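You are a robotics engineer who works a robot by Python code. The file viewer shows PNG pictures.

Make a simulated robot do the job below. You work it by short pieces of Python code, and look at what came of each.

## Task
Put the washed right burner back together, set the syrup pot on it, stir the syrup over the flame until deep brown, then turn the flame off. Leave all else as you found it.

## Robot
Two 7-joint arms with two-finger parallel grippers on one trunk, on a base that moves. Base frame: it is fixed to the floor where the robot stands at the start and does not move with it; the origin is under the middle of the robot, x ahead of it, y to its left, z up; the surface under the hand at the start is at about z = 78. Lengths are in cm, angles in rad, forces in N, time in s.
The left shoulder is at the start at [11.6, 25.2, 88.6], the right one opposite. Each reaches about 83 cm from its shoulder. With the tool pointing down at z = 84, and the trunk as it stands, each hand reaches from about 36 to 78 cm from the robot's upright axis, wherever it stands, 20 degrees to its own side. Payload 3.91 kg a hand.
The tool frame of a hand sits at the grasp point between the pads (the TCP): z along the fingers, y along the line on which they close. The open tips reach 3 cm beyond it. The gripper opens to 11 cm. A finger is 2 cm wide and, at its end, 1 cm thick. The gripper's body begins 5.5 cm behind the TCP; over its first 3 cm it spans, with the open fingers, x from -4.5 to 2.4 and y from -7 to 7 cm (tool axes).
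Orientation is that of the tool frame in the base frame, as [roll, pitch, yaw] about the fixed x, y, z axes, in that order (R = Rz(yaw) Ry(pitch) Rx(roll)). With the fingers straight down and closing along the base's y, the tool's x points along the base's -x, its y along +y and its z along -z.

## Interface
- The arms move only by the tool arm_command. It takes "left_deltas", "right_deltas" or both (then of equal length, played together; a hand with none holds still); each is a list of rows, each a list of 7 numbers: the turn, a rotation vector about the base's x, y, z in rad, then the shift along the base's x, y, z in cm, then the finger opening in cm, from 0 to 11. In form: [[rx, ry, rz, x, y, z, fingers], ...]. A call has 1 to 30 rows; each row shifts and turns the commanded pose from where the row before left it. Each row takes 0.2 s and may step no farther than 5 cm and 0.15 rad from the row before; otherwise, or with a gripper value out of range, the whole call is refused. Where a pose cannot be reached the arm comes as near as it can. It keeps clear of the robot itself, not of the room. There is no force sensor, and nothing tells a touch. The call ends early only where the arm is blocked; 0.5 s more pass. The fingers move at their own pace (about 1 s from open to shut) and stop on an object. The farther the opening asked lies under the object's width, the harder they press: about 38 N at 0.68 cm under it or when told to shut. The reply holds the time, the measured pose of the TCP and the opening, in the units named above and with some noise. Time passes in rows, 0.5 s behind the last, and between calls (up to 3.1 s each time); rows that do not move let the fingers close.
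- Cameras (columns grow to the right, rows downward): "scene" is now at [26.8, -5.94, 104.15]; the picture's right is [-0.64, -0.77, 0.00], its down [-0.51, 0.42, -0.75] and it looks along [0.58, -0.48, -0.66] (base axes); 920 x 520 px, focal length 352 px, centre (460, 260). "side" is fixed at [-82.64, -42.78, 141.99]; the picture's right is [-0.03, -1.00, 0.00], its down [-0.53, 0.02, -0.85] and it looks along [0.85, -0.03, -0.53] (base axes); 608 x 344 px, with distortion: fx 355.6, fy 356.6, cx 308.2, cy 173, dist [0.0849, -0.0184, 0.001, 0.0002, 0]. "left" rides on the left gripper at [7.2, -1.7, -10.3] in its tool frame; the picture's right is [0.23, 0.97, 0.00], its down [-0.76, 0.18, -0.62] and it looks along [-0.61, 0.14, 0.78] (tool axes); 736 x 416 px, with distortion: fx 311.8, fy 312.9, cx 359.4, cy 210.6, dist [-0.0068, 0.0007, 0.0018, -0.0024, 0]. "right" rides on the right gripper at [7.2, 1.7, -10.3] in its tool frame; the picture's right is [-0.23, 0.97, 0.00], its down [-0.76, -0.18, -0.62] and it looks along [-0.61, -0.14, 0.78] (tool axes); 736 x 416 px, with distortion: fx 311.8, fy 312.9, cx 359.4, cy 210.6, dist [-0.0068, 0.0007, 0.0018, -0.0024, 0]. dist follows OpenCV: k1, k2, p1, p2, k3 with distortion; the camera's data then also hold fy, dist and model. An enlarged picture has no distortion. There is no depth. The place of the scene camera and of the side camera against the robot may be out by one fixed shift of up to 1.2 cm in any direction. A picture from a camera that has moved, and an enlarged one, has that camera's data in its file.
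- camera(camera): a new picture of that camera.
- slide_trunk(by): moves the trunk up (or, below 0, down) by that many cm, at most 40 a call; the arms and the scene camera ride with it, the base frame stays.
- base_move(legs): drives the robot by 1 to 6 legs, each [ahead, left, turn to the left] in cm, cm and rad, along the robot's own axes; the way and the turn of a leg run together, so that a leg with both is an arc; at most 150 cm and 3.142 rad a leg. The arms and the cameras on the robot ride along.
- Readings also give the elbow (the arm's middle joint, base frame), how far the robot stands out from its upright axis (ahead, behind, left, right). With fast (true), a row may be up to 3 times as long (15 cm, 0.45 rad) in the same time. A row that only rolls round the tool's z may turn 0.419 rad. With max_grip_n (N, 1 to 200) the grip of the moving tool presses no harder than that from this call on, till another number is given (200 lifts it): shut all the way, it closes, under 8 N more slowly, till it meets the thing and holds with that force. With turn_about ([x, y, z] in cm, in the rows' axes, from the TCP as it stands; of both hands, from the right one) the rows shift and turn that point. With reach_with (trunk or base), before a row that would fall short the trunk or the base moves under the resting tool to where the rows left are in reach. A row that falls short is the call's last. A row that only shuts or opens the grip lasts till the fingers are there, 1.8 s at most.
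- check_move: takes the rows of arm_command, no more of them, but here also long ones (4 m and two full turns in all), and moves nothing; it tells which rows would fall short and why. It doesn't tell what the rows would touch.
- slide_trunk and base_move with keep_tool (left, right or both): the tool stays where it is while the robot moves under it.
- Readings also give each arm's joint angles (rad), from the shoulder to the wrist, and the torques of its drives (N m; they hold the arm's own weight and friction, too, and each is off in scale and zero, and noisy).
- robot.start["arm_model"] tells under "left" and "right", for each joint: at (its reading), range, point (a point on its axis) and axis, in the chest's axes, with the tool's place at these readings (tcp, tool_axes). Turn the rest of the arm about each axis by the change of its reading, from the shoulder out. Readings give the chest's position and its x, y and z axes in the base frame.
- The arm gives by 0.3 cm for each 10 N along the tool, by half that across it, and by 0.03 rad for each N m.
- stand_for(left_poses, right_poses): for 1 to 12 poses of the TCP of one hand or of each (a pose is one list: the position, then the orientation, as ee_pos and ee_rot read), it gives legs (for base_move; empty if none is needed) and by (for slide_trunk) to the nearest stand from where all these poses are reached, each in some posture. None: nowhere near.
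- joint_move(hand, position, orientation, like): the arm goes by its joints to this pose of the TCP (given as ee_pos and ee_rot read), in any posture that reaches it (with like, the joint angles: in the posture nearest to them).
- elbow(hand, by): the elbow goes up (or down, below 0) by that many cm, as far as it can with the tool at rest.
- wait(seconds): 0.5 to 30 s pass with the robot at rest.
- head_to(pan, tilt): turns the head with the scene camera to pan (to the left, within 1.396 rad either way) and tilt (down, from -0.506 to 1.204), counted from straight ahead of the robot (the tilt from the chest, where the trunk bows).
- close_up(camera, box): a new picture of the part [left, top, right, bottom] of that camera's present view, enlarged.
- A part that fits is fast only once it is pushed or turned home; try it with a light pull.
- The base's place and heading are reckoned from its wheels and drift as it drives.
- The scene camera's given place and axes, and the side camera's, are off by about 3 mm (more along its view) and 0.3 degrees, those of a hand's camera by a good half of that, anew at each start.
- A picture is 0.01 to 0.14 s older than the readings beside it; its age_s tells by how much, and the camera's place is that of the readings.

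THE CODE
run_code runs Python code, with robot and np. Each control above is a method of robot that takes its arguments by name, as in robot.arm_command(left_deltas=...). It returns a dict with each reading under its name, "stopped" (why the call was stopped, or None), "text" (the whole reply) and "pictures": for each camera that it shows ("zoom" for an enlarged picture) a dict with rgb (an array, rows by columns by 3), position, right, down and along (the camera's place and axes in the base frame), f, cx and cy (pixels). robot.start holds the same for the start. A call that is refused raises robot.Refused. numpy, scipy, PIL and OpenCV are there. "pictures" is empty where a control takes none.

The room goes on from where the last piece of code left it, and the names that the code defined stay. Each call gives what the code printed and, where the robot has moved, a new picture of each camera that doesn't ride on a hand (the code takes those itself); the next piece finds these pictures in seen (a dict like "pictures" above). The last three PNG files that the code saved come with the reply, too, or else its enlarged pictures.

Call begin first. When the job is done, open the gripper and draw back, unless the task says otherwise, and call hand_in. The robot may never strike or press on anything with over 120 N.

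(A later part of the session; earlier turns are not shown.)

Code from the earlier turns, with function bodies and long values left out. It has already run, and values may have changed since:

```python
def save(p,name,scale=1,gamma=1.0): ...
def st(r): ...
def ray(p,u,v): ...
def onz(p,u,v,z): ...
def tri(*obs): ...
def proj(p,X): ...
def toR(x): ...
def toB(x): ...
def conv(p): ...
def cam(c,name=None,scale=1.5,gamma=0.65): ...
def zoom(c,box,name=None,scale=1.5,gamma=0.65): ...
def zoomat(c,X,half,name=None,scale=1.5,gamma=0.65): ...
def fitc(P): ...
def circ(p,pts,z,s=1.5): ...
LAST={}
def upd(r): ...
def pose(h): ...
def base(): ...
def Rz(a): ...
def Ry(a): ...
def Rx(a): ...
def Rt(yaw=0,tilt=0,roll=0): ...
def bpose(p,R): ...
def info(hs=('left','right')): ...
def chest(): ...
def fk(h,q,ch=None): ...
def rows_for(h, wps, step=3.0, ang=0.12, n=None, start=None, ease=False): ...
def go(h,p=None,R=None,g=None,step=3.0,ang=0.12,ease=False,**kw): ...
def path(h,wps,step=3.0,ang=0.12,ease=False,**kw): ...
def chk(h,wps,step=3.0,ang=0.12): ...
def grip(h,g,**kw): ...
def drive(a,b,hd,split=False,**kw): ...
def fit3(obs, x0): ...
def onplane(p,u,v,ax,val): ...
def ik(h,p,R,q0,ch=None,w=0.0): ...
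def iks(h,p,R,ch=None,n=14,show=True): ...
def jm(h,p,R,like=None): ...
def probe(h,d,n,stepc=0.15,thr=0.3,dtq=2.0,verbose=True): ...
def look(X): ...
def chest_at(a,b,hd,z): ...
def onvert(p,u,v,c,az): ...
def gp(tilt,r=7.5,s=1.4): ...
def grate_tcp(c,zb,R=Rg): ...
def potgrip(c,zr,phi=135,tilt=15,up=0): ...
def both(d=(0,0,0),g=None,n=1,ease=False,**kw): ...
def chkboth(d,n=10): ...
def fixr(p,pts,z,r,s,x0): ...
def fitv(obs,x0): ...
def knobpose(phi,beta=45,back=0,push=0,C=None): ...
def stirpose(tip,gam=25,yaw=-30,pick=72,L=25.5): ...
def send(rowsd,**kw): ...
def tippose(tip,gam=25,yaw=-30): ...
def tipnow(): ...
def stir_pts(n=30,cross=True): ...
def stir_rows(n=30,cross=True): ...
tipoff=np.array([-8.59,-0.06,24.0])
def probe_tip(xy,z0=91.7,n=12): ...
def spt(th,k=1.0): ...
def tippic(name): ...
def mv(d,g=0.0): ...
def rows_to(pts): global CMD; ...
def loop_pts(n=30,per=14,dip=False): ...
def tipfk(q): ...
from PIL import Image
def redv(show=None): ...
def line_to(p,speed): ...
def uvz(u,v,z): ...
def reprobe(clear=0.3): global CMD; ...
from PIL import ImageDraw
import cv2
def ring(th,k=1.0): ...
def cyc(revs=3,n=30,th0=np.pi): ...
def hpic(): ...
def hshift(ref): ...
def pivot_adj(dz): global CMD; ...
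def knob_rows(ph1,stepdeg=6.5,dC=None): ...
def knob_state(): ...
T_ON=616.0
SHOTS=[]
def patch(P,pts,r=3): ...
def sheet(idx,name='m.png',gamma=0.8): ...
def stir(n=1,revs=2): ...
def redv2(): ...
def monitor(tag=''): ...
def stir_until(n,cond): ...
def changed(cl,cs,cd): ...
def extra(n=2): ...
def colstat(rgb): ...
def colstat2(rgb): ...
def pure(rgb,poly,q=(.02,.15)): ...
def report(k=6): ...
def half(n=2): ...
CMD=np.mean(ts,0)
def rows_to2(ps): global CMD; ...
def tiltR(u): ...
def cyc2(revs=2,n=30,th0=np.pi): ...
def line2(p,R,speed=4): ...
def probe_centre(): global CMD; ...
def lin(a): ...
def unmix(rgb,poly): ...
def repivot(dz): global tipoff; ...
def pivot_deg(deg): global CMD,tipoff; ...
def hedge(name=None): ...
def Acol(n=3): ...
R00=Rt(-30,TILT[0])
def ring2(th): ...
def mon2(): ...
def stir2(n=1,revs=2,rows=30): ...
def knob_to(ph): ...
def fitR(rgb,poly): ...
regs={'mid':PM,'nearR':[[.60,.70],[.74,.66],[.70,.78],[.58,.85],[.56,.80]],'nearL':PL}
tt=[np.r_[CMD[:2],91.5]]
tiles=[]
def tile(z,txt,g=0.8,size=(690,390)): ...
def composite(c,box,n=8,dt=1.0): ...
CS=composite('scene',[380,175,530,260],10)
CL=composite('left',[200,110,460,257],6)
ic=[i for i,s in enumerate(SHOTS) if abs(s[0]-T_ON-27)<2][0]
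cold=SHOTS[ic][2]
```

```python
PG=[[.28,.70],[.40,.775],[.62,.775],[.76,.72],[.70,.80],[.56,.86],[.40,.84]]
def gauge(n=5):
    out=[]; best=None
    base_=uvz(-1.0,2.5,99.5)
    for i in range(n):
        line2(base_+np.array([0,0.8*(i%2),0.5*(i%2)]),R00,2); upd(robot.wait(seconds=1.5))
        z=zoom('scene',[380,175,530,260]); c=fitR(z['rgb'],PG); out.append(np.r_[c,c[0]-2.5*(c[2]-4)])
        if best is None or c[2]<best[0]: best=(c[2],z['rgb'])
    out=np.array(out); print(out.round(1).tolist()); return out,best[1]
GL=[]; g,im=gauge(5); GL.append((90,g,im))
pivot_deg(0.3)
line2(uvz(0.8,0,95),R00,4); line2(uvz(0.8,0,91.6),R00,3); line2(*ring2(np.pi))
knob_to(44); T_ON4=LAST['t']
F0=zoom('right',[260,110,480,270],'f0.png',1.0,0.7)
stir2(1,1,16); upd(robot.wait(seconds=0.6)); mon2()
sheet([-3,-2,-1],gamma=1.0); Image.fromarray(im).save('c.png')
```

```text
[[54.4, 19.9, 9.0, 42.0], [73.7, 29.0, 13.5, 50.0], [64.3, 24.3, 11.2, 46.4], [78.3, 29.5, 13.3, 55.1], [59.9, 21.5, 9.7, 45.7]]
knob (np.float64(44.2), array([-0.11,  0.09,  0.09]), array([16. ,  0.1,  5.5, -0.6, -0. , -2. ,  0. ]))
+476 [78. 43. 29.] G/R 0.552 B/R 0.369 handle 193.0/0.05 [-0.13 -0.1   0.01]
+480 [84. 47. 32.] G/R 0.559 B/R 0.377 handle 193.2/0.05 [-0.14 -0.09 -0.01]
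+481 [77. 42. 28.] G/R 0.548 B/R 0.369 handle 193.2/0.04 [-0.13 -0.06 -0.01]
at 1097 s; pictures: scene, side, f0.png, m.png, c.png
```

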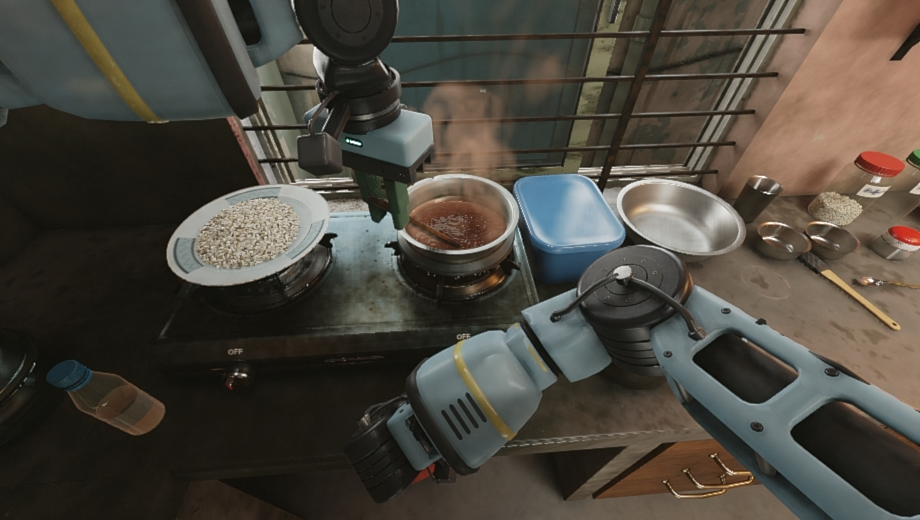

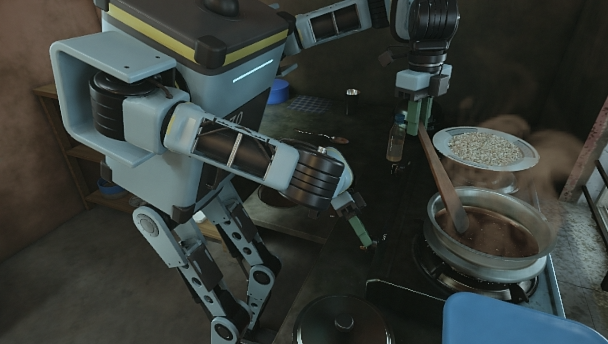

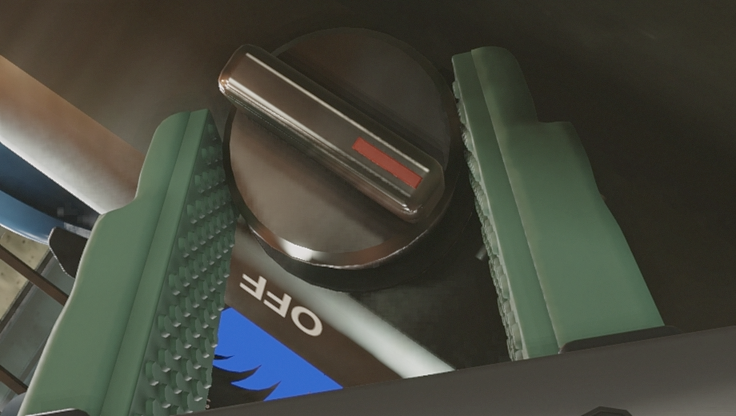

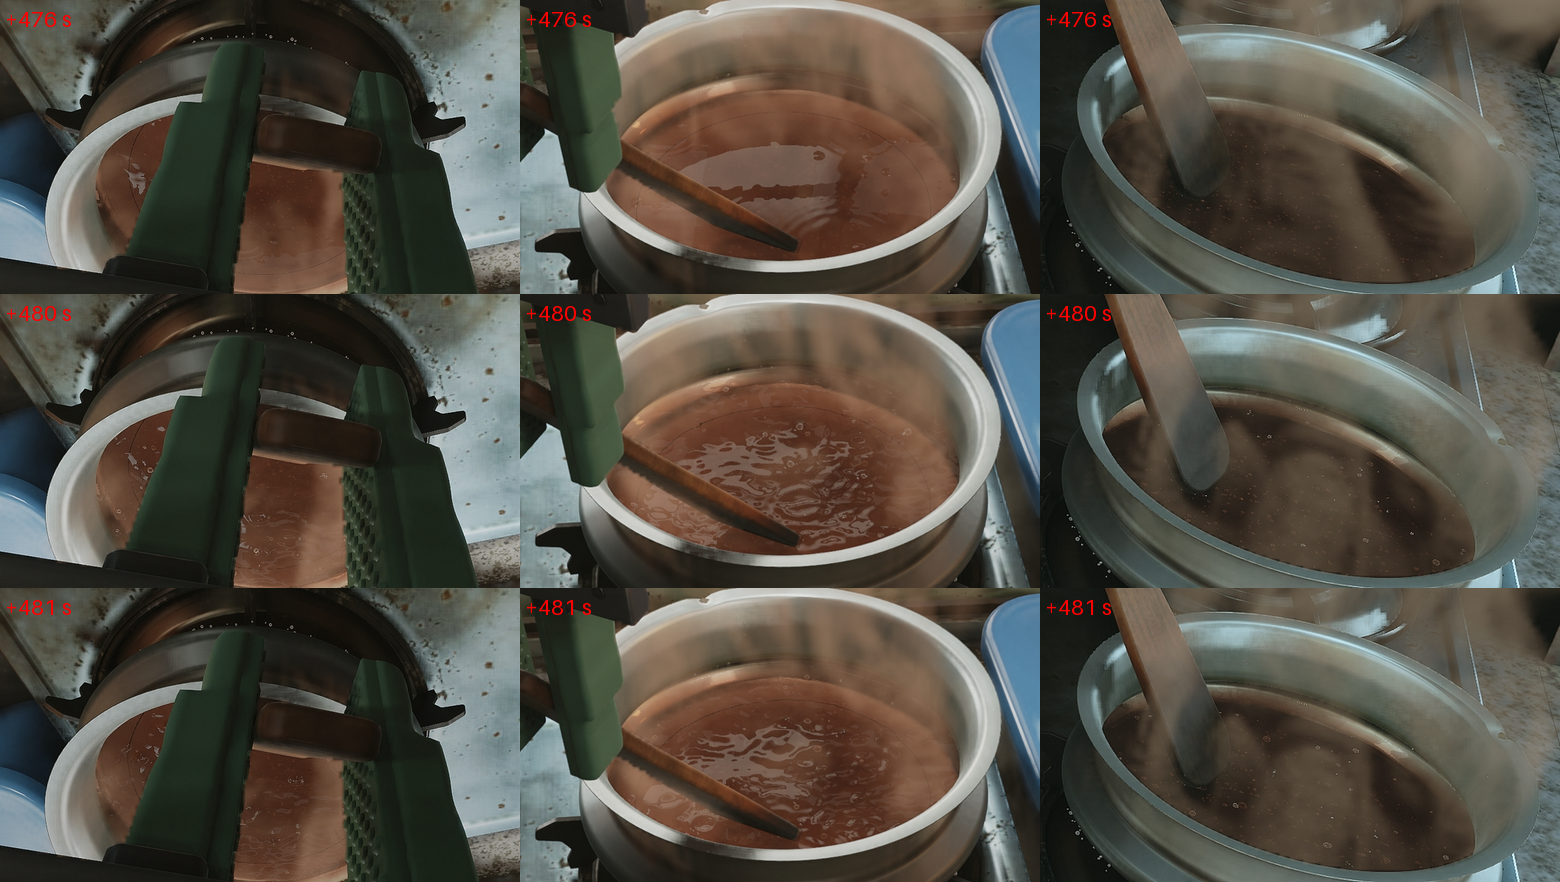

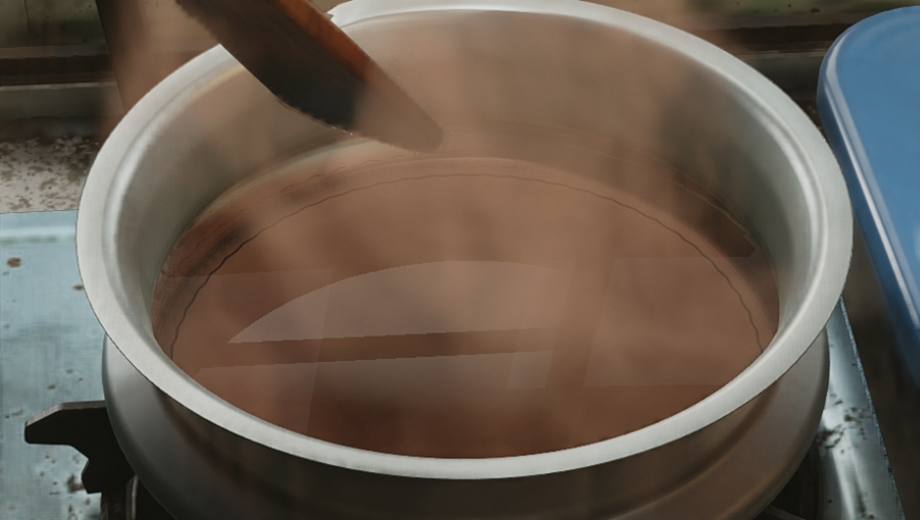

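```python
def crep(k):
    for t,L_,S_,D_ in SHOTS[-k:]:
        s='+%3.0f '%(t-T_ON)
        for kk,pl in regs.items():
            c=fitR(S_,pl); s+='| %s %s R0 %.0f '%(kk,c.round(0).astype(int),c[0]-3.2*(c[2]-4))
        print(s)
stir2(2); upd(robot.wait(seconds=0.5)); mon2(); crep(5)
sheet([-3,-2,-1],gamma=1.0); Image.fromarray(SHOTS[-1][2]).save('c.png')
```

```text
+487 [66. 35. 24.] G/R 0.526 B/R 0.364 handle 193.2/0.04 [-0.15 -0.1  -0.04]
+493 [65. 37. 26.] G/R 0.563 B/R 0.399 handle 193.2/0.05 [-0.21 -0.23  0.14]
+494 [79. 46. 32.] G/R 0.584 B/R 0.409 handle 193.2/0.05 [-0.17 -0.19  0.14]
+480 | mid [82 24 10] R0 61 | nearR [77 22  9] R0 61 | nearL [45 22 11] R0 23 
+481 | mid [69 19  8] R0 55 | nearR [76 21  9] R0 62 | nearL [69 28 14] R0 36 
+487 | mid [50 14  7] R0 42 | nearR [43 10  4] R0 42 | nearL [73 22 10] R0 53 
+493 | mid [49 16  8] R0 38 | nearR [44 13  6] R0 37 | nearL [56 19  9] R0 40 
+494 | mid [66 23 11] R0 43 | nearR [48 14  7] R0 39 | nearL [51 14  6] R0 45
at 1110 s; pictures: scene, side, m.png, c.png
```

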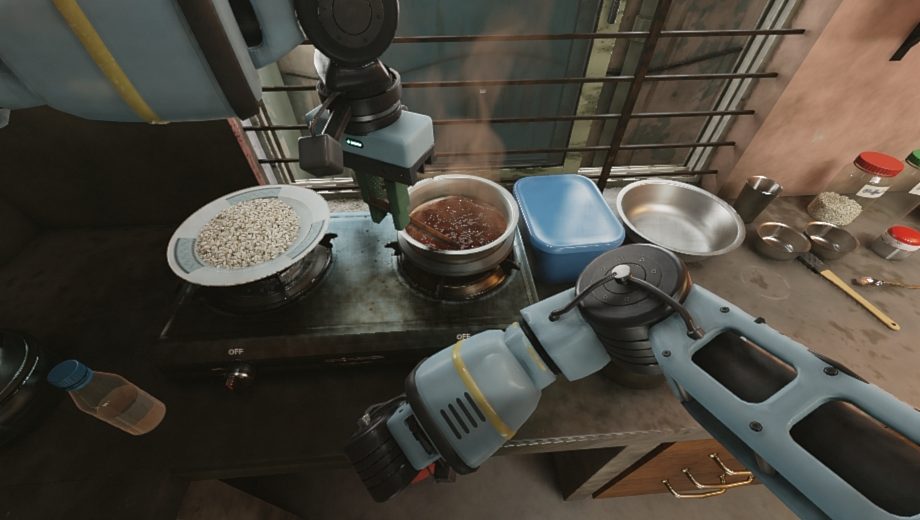

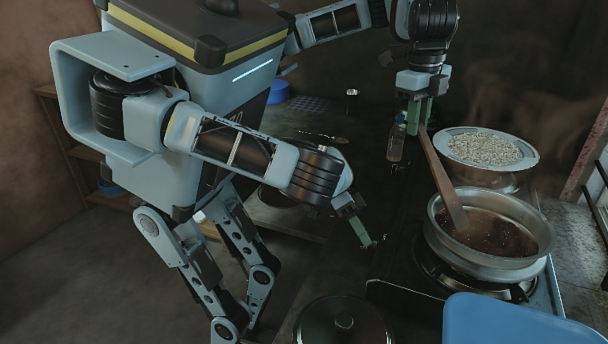

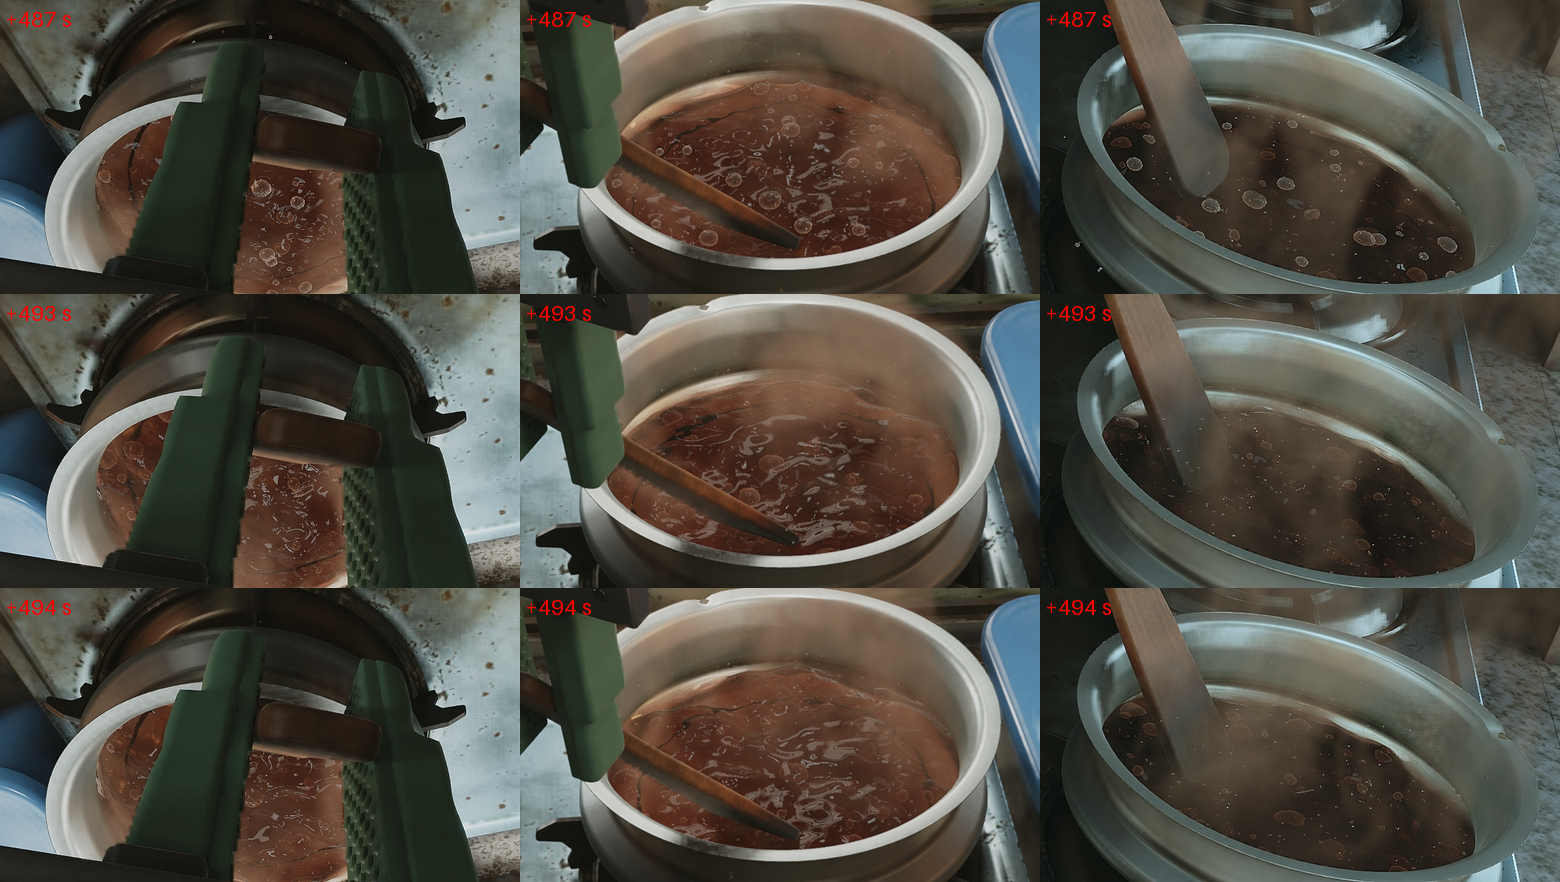

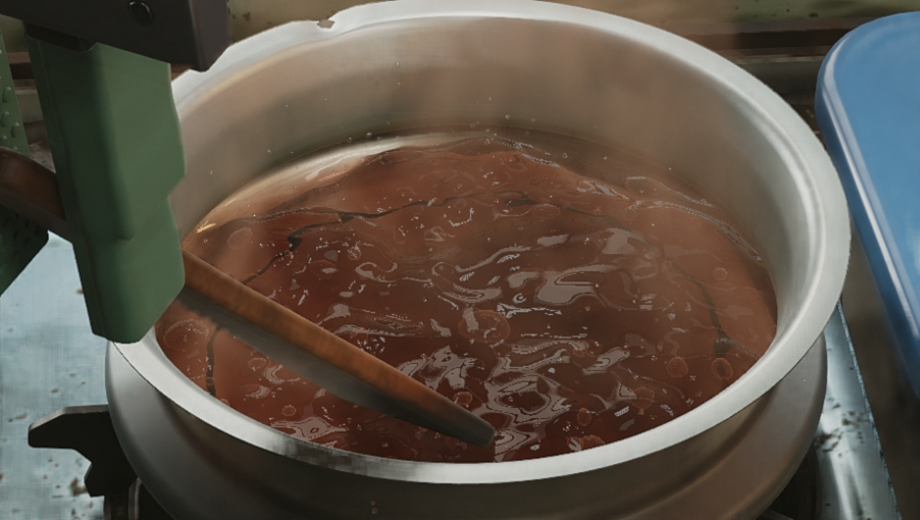

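```python
ZB=90.97
stir2(1); upd(robot.wait(seconds=0.5)); mon2()
knob_to(-46.5); T_OFF4=LAST['t']; crep(4)
sheet([-3,-2,-1],gamma=1.0)
line2(uvz(0.8,0,91.5),R00,3); line2(uvz(0.8,0,94.5),R00,3); upd(robot.wait(seconds=3)); line2(uvz(-1.0,2.5,99.5),R00,3)
print(GL[0][1].round(1).tolist())
g,im=gauge(7); GL.append((111,g,im))
Image.fromarray(np.hstack([GL[0][2],im])).save('c.png')
```

```text
+500 [70. 42. 30.] G/R 0.593 B/R 0.421 handle 193.2/0.05 [-0.07 -0.2  -0.02]
+501 [74. 44. 31.] G/R 0.597 B/R 0.422 handle 190.3/0.04 [-0.06 -0.19 -0.04]
knob (np.float64(-45.8), array([-0.03, -0.19,  0.17]), array([12.9,  3.2,  6. ,  1.3, -0.3, -0.6, -0.1]))
+504 [113.  87.  58.] G/R 0.774 B/R 0.517 handle 193.3/0.05 [-0.09 -0.2   0.01]
+494 | mid [66 23 11] R0 43 | nearR [48 14  7] R0 39 | nearL [51 14  6] R0 45 
+500 | mid [67 24 12] R0 42 | nearR [47 14  7] R0 38 | nearL [34  9  4] R0 34 
+501 | mid [67 23 11] R0 44 | nearR [66 23 11] R0 42 | nearL [50 14  6] R0 43 
+504 | mid [175 104  45] R0 45 | nearR [175 101  39] R0 62 | nearL [90 52 20] R0 38 
[[54.4, 19.9, 9.0, 42.0], [73.7, 29.0, 13.5, 50.0], [64.3, 24.3, 11.2, 46.4], [78.3, 29.5, 13.3, 55.1], [59.9, 21.5, 9.7, 45.7]]
[[60.5, 20.8, 9.0, 47.9], [69.9, 24.9, 11.0, 52.4], [71.0, 25.4, 11.3, 52.8], [79.6, 29.1, 12.8, 57.6], [63.0, 21.1, 9.0, 50.6], [73.5, 25.9, 11.3, 55.3], [83.9, 29.6, 12.8, 61.9]]
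at 1146 s; pictures: scene, side, m.png, c.png
```

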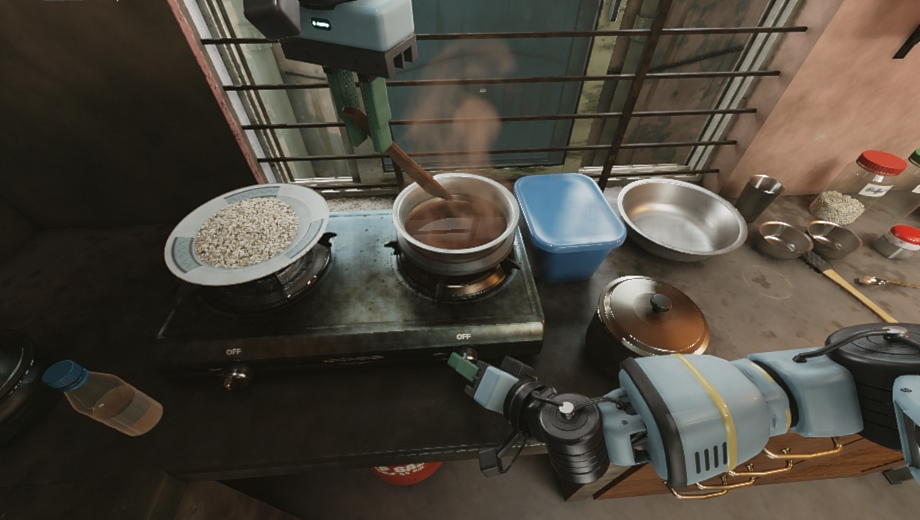

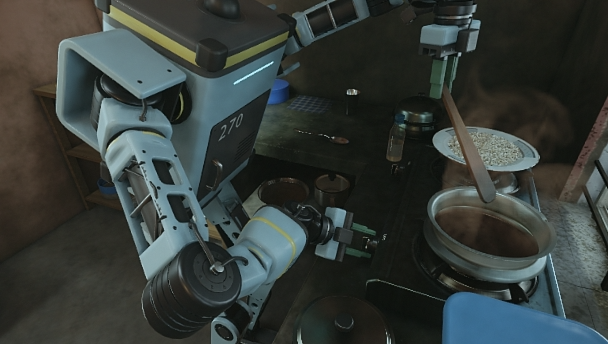

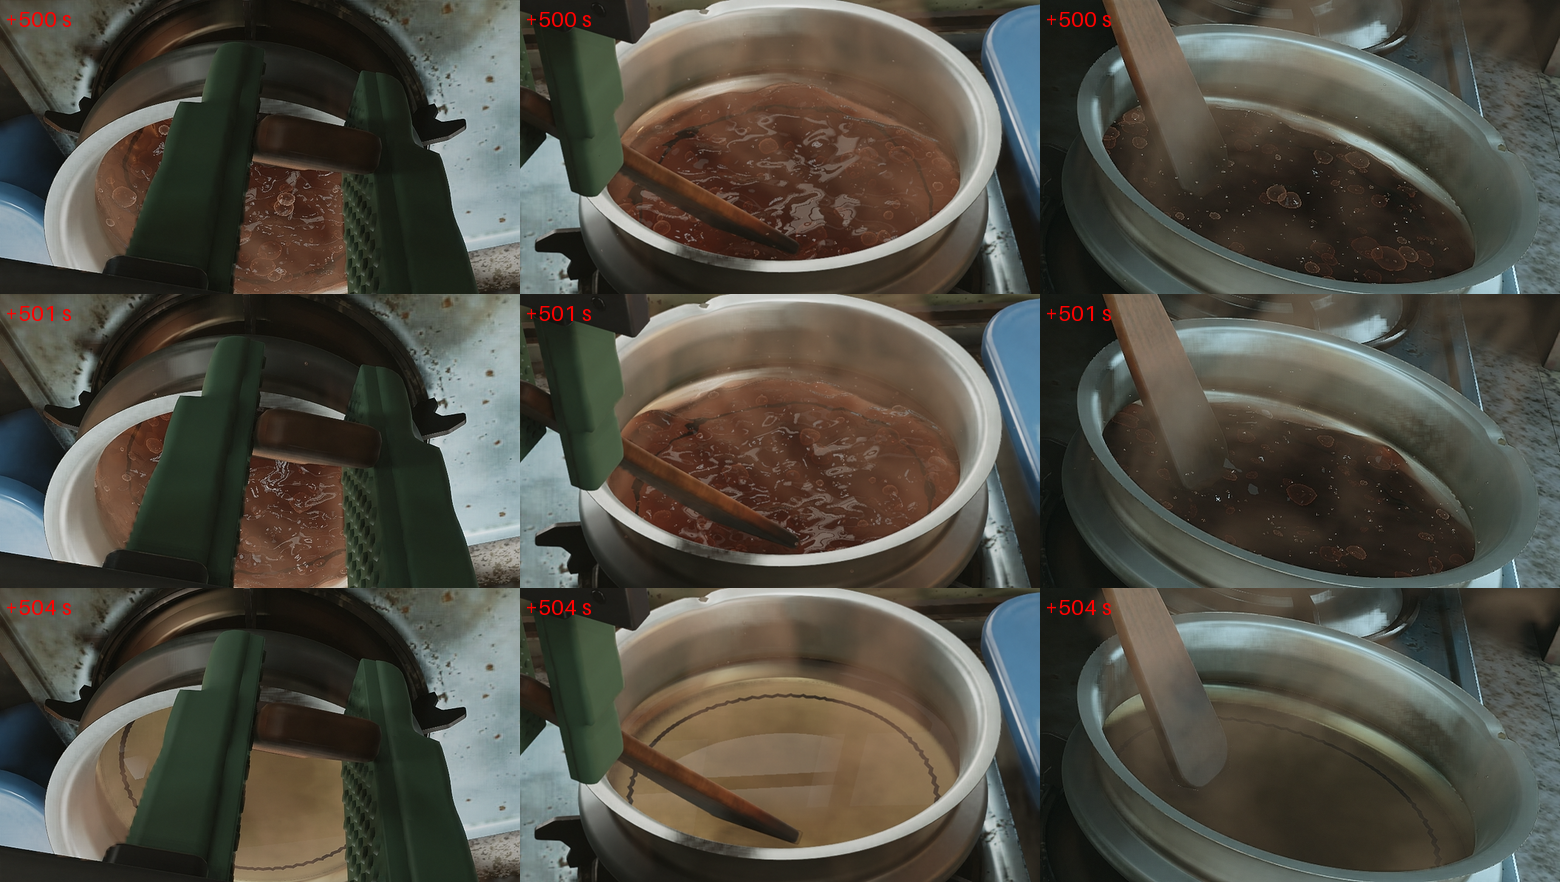

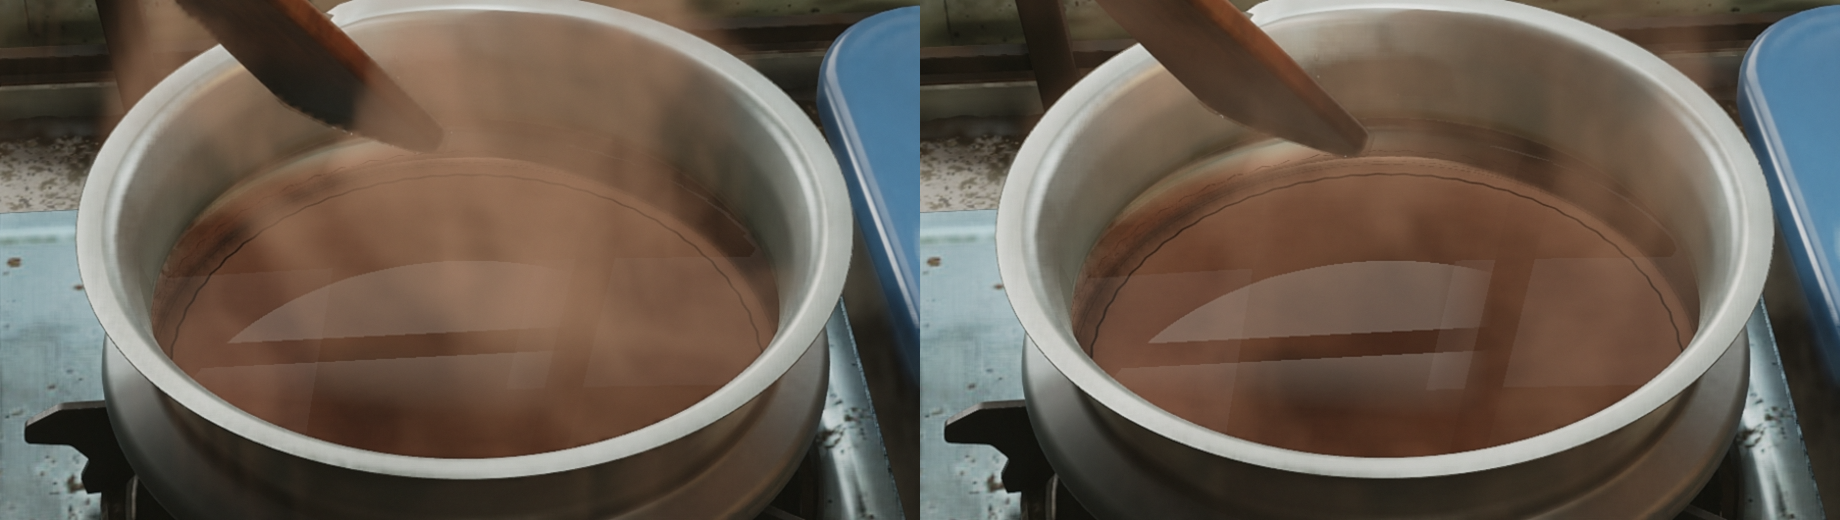

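```python
line2(uvz(0.8,0,94),R00,4); tiles=[]
xy=uvz(0.8,0,0)[:2]
tq0=None
for z_ in (92.2,91.8,91.55,91.3,91.1,90.9):
    line2(np.r_[xy,z_],R00,2); upd(robot.wait(seconds=1.0))
    z=zoomat('scene',np.r_[xy,91.5]+np.array([-0.7,0,0]),26)
    print(z_,np.round(tipnow(),2),np.round(LAST['left_joint torques'],1),np.round(hedge(),2))
    tiles.append(tile(z,'cmd %.2f meas %.2f'%(z_,tipnow()[2]),0.7))
Image.fromarray(np.vstack([np.hstack(tiles[0:2]),np.hstack(tiles[2:4]),np.hstack(tiles[4:6])])).save('m.png')
print('ring heights used',91.12+0.16,91.12+0.48,'then',90.97+0.16,90.97+0.48)
```

```text
92.2 [85.71  5.26 92.36] [20.1  1.9  9.2 -2.4  0.   0.   0. ] [193.26   0.04]
91.8 [85.68  5.27 91.75] [19.9  2.2  9.4 -2.  -0.   0.   0. ] [193.26   0.05]
91.55 [85.72  5.28 91.56] [20.   2.   9.2 -2.   0.   0.1  0. ] [193.15   0.05]
91.3 [85.75  5.29 91.41] [20.3  2.   9.4 -2.   0.   0.   0. ] [193.26   0.04]
91.1 [85.7   5.32 91.27] [20.2  1.6  9.4 -2.  -0.   0.   0. ] [193.26   0.05]
90.9 [85.8   5.43 90.96] [20.3  1.6  9.4 -2.1  0.   0.1  0. ] [193.48   0.05]
ring heights used 91.28 91.60000000000001 then 91.13 91.45
at 1158 s; pictures: scene, side, m.png
```

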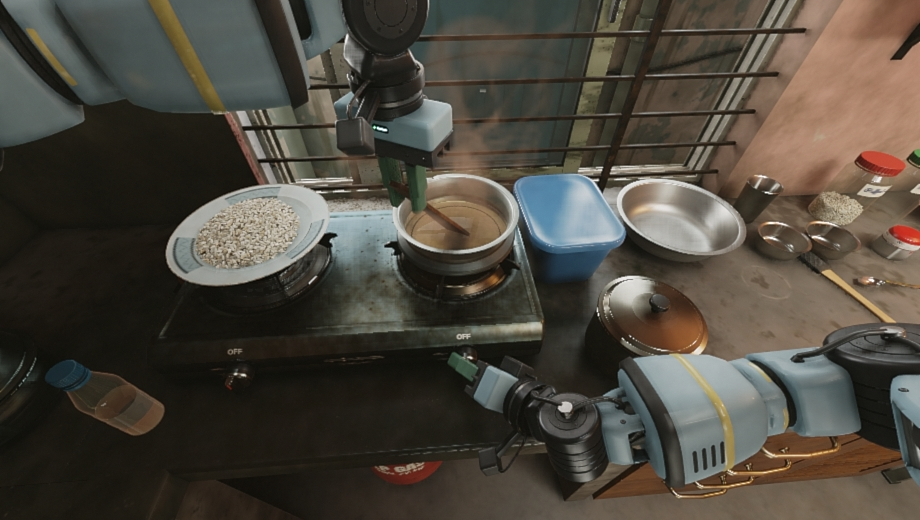

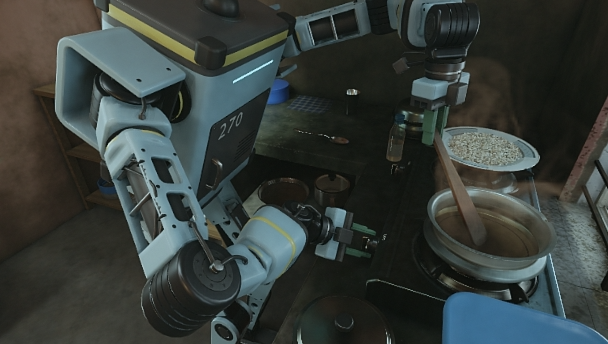

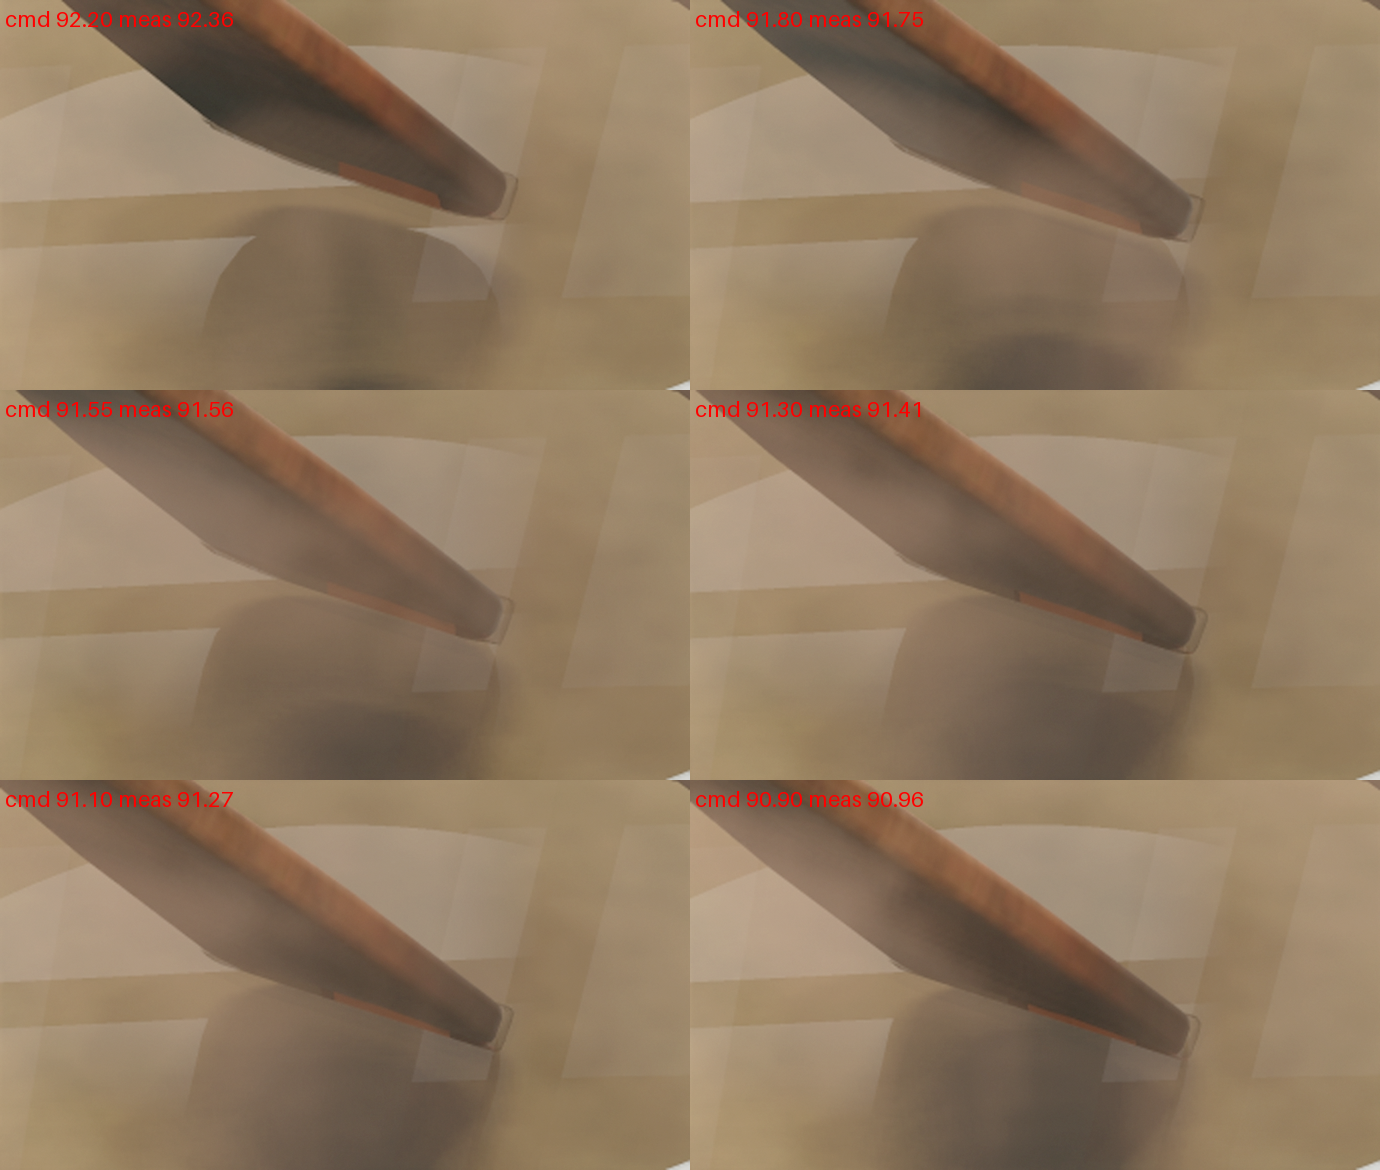

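```python
line2(uvz(0.8,0,94.5),R00,3)
tiles=[]; AS=[]
for i in range(8):
    upd(robot.wait(seconds=4 if i else 3))
    z=zoom('scene',[380,175,530,260]); c=pure(z['rgb'],[[.50,.42],[.70,.44],[.76,.6],[.72,.76],[.60,.83],[.60,.72],[.48,.56]],(.02,.10)); AS.append((c,z['rgb'])); print(c.round(1))
    line2(uvz(0.8,0.6,94.9),R00,3); line2(uvz(0.8,0,94.5),R00,3)
AS.sort(key=lambda a:a[0][2])
Image.fromarray(np.vstack([np.hstack([cv2.resize(a[1],(690,390)) for a in AS[0:2]]),np.hstack([cv2.resize(a[1],(690,390)) for a in AS[2:4]])])).save('m.png')
print('before: 74.1 44.8 30.5 | 75.7 46.3 31.8 | 74.6 45.7 31.5 | 105.8 74.2 54.7')
```

```text
[80.1 51.  35.7]
[77.6 48.1 33.4]
[83.3 52.8 36.9]
[86.2 55.4 38.9]
[88.  57.2 40.2]
[87.6 56.8 40. ]
[87.1 56.5 39.8]
[94.9 62.6 44.5]
before: 74.1 44.8 30.5 | 75.7 46.3 31.8 | 74.6 45.7 31.5 | 105.8 74.2 54.7
at 1203 s; pictures: scene, side, m.png
```

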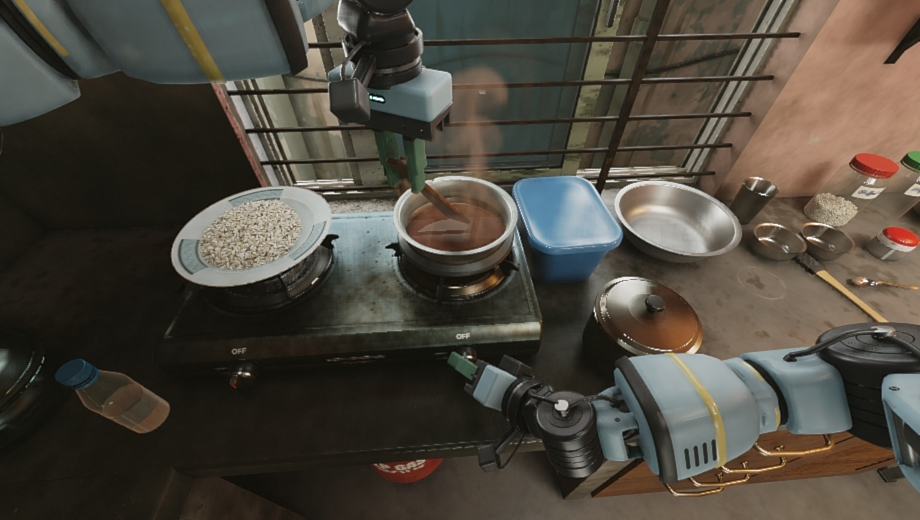

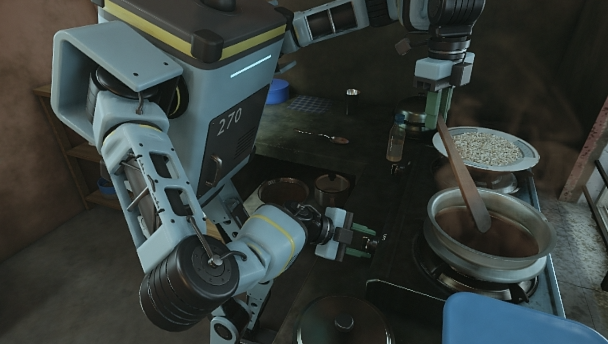

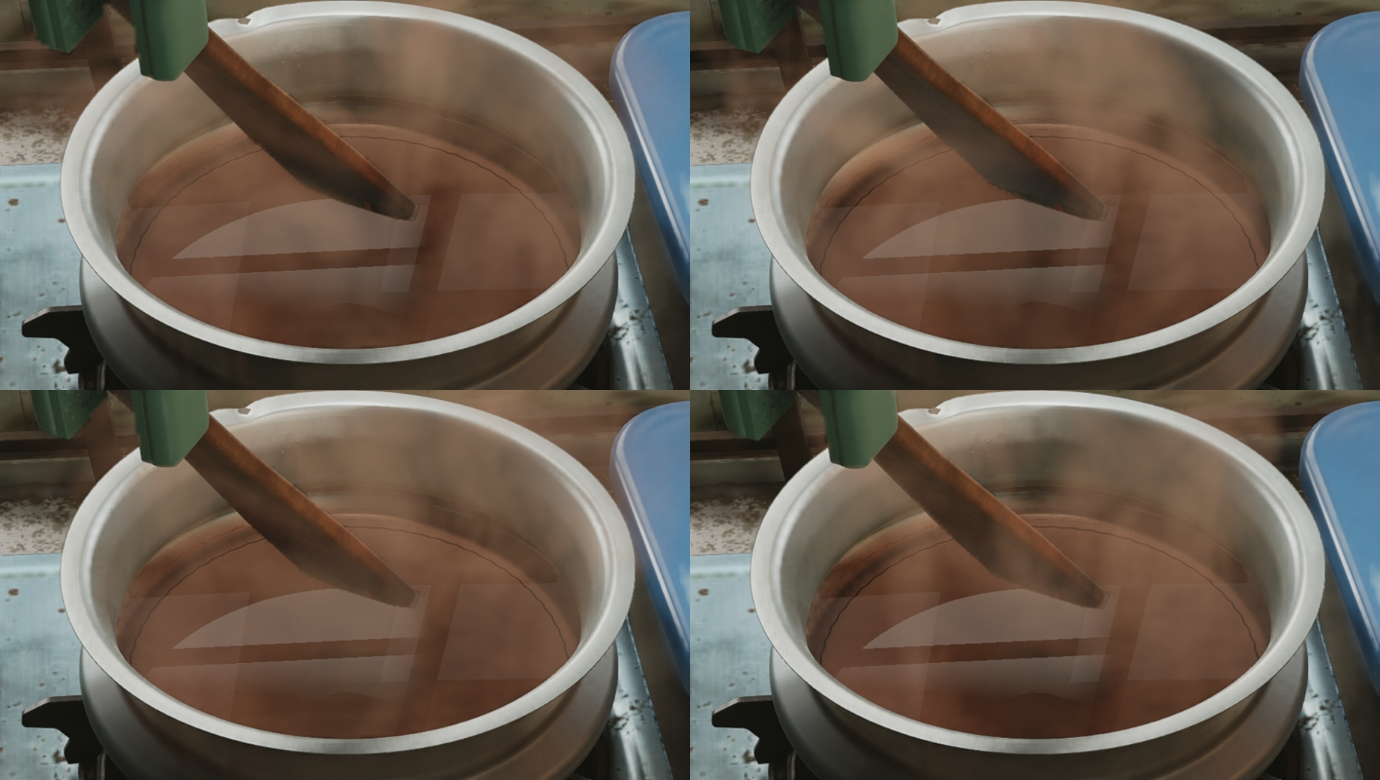

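```python
print(knob_state())
send({'right':[mv([0,0,0],5.4)]*4})
info(['right'])
ph=-45.8
go('right',*knobpose(ph,45,2.0),5.4,step=0.8)
go('right',*knobpose(ph,45,5.5),6.0,step=1.2)
path('right',[knobpose(-22,45,7)+(6.0,),knobpose(0,45,8)+(8.0,)])
info(['right'])
Rr=cam('right','r0.png',1.8,0.6)
K2=zoomat('right',np.array([62.0,6.48,82.3]),70,'k2.png',1.2,0.55)
F1=zoomat('right',np.array([85.0,6.0,88.5]),90,'f1.png',1.4,0.55)
```

```text
(np.float64(-45.8), array([-0.03, -0.2 ,  0.17]), array([12.8,  2.9,  6.3,  1.2, -0.2, -0.5, -0.1]))
t 1204.1 stopped None base 18.8 10.1 -0.7deg trunk [-45.2, 6.2] out [58.1, 28.0, 36.5, 49.9]
  right [61.7   5.16 83.5 ] z [ 0.71  0.51 -0.49] y [0.01 0.69 0.72] w 5.36 elb [ 46.47 -33.05 104.32] 
     q [1.365, 0.641, -1.892, 2.047, -0.318, -0.902, 2.559] tq [12.64, 0.17, 6.82, 3.74, -0.68, 0.18, -0.07]
t 1208.2 stopped None base 18.8 10.1 -0.7deg trunk [-44.8, 6.7] out [58.1, 28.0, 36.6, 38.5]
  right [56.4   6.67 89.3 ] z [ 0.71 -0.01 -0.7 ] y [ 0.  1. -0.] w 7.97 elb [ 54.49 -21.55 108.35] 
     q [1.639, 0.262, -1.915, 2.239, 0.372, -1.808, 2.014] tq [14.04, -1.28, 7.33, 2.07, -0.6, -0.18, -0.11]
at 1208 s; pictures: scene, side, r0.png, k2.png, f1.png
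```

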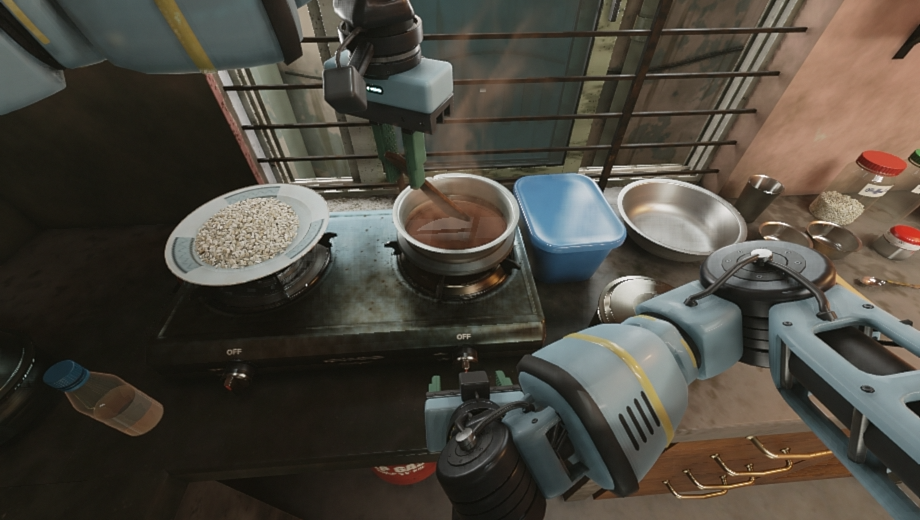

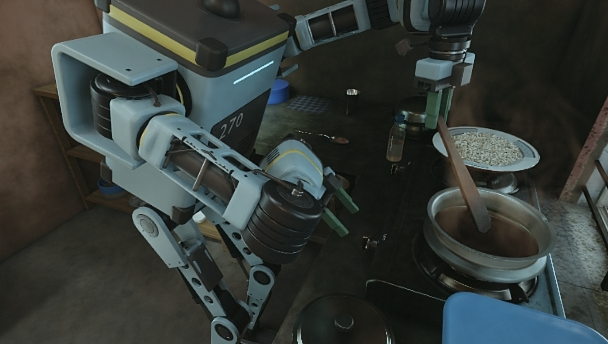

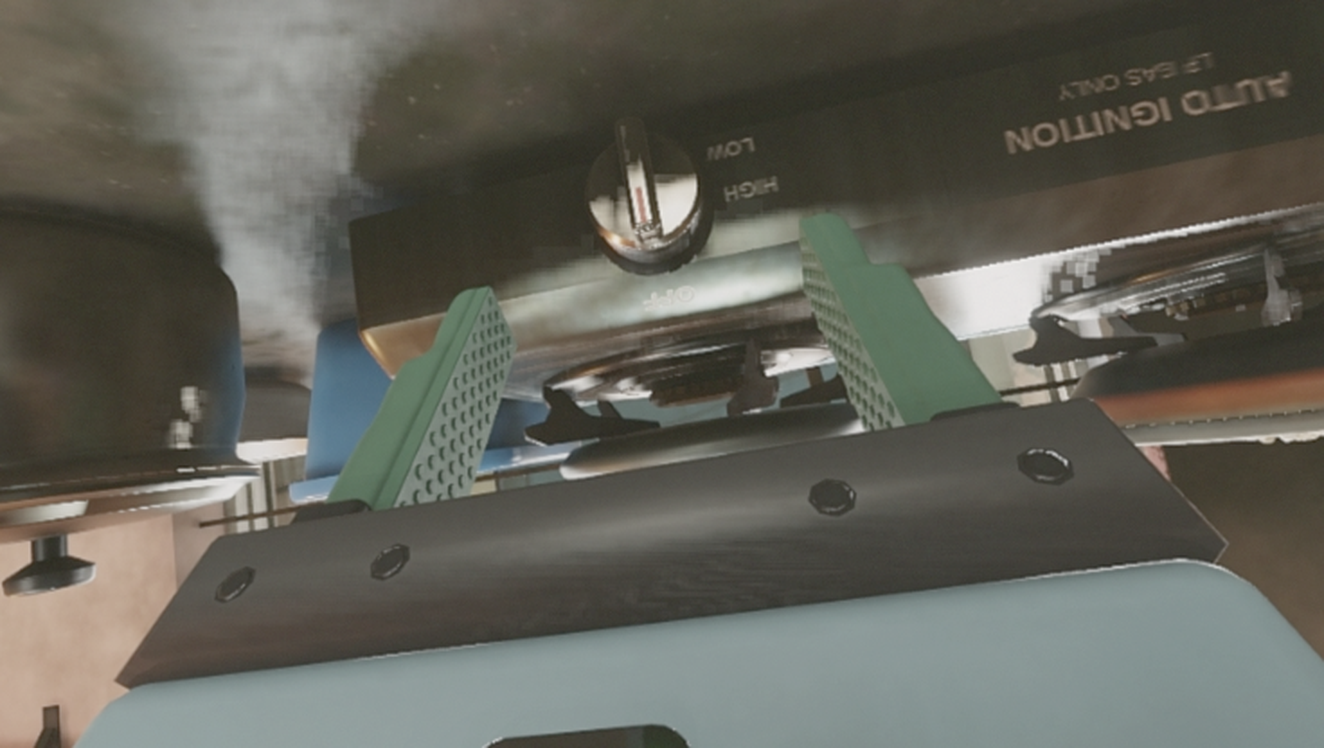

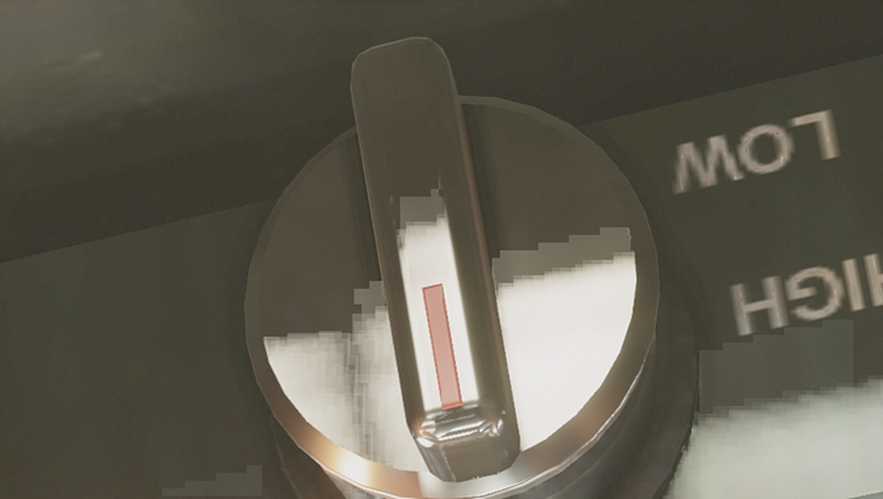

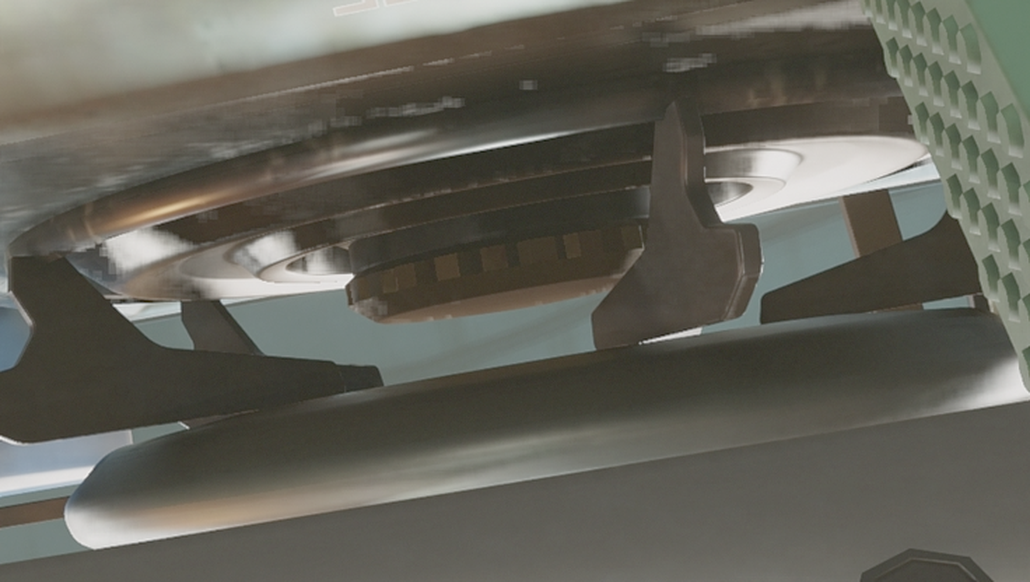

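```python
go('right',[50,-14,100],Rt(0,30),8.0,step=2.5,ease=True)
pivot_deg(1.0)
print(tipoff,np.degrees(np.arctan2(-tipoff[0],tipoff[2])))
line2(uvz(0.8,0,102),R00,4)
info()
ang=np.degrees(np.arctan2(-tipoff[0],tipoff[2]))
Rp=Rt(-2.2,90-ang-1.5); TIPG=np.array([87.3,23.5,86.6])
Pp=TIPG-Rp@tipoff; print('place TCP',Pp)
wps=[(np.array([82,14,104.])-Rt(-20,25)@tipoff,Rt(-20,25)),(Pp+[0,0,17],Rp),(Pp+[0,0,8],Rp),(Pp,Rp),(Pp-Rp[:,2]*5,Rp)]
print([np.round(w[0],1) for w in wps])
chk('left',wps)
q=np.array(LAST['left_joint angles'])
for p_,R_ in wps:
    q,e,m=ik('left',p_,R_,q,w=0.05); print(np.round(q,2),round(e,2),round(m,2),np.round(fk('left',q)[2][3],1))
```

```text
OFF TARGET right 14.8
STOP: None ['right hand out of reach, approached as far as the arm can: row 7 (row 7: joint 4 at its end (1 is at the shoulder); short by 0.5 cm and 0.0 rad)', "right joints allow a turn about the tool's z of: [1.745, -5.76]"]
[-14.69  -0.06  20.83] 35.19236464010069
t 1212.4 stopped None base 18.8 10.1 -0.7deg trunk [-44.8, 6.7] out [57.8, 28.0, 35.2, 46.8]
  left [ 72.08  13.26 121.98] z [ 0.05 -0.02 -1.  ] y [0.5  0.86 0.  ] w 2.04 elb [ 54.18  37.75 132.66] 
     q [2.365, 0.188, -1.553, 1.19, 1.899, -1.765, 0.525] tq [19.62, 2.12, 8.48, -2.54, -0.05, -0.02, -0.04]
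  right [53.94 -1.36 93.23] z [ 0.63 -0.01 -0.77] y [ 0.01  1.   -0.01] w 7.97 elb [ 52.39 -29.96 111.65] 
     q [1.721, 0.532, -1.857, 2.512, 0.517, -1.791, 1.97] tq [13.07, -0.2, 6.33, 1.82, -0.56, -0.04, -0.1]
place TCP [61.84 24.54 87.27]
[array([ 61.2,  21.6, 116.7]), array([ 61.8,  24.5, 104.3]), array([61.8, 24.5, 95.3]), array([61.8, 24.5, 87.3]), array([57.8, 24.7, 90.3])]
left hand would fall short: row 10 (row 10: joint 4 at its end (1 is at the shoulder); short by 1.7 cm and 0.087 rad; another posture of the arm reaches the last pose; with reach_with the robot looks for a place from which the rows are in reach)
[ 2.3   0.71 -1.45  2.18  1.6  -1.52  1.15] 0.0 0.34 [ 49.4  54.5 128.8]
[ 1.5   0.72 -1.27  2.51  0.42 -1.82  1.43] 0.55 0.0 [ 48.9  54.7 108.2]
[ 1.16  0.74 -1.27  2.44  0.07 -1.67  1.34] 0.0 0.07 [ 43.6  55.3 100.8]
[ 0.85  0.71 -1.18  2.29 -0.17 -1.47  1.27] 0.0 0.22 [37.8 54.5 95.4]
[ 0.67  0.66 -1.03  2.46 -0.24 -1.58  1.11] 0.0 0.06 [33.9 53.5 92.7]
at 1212 s; pictures: scene, side
```

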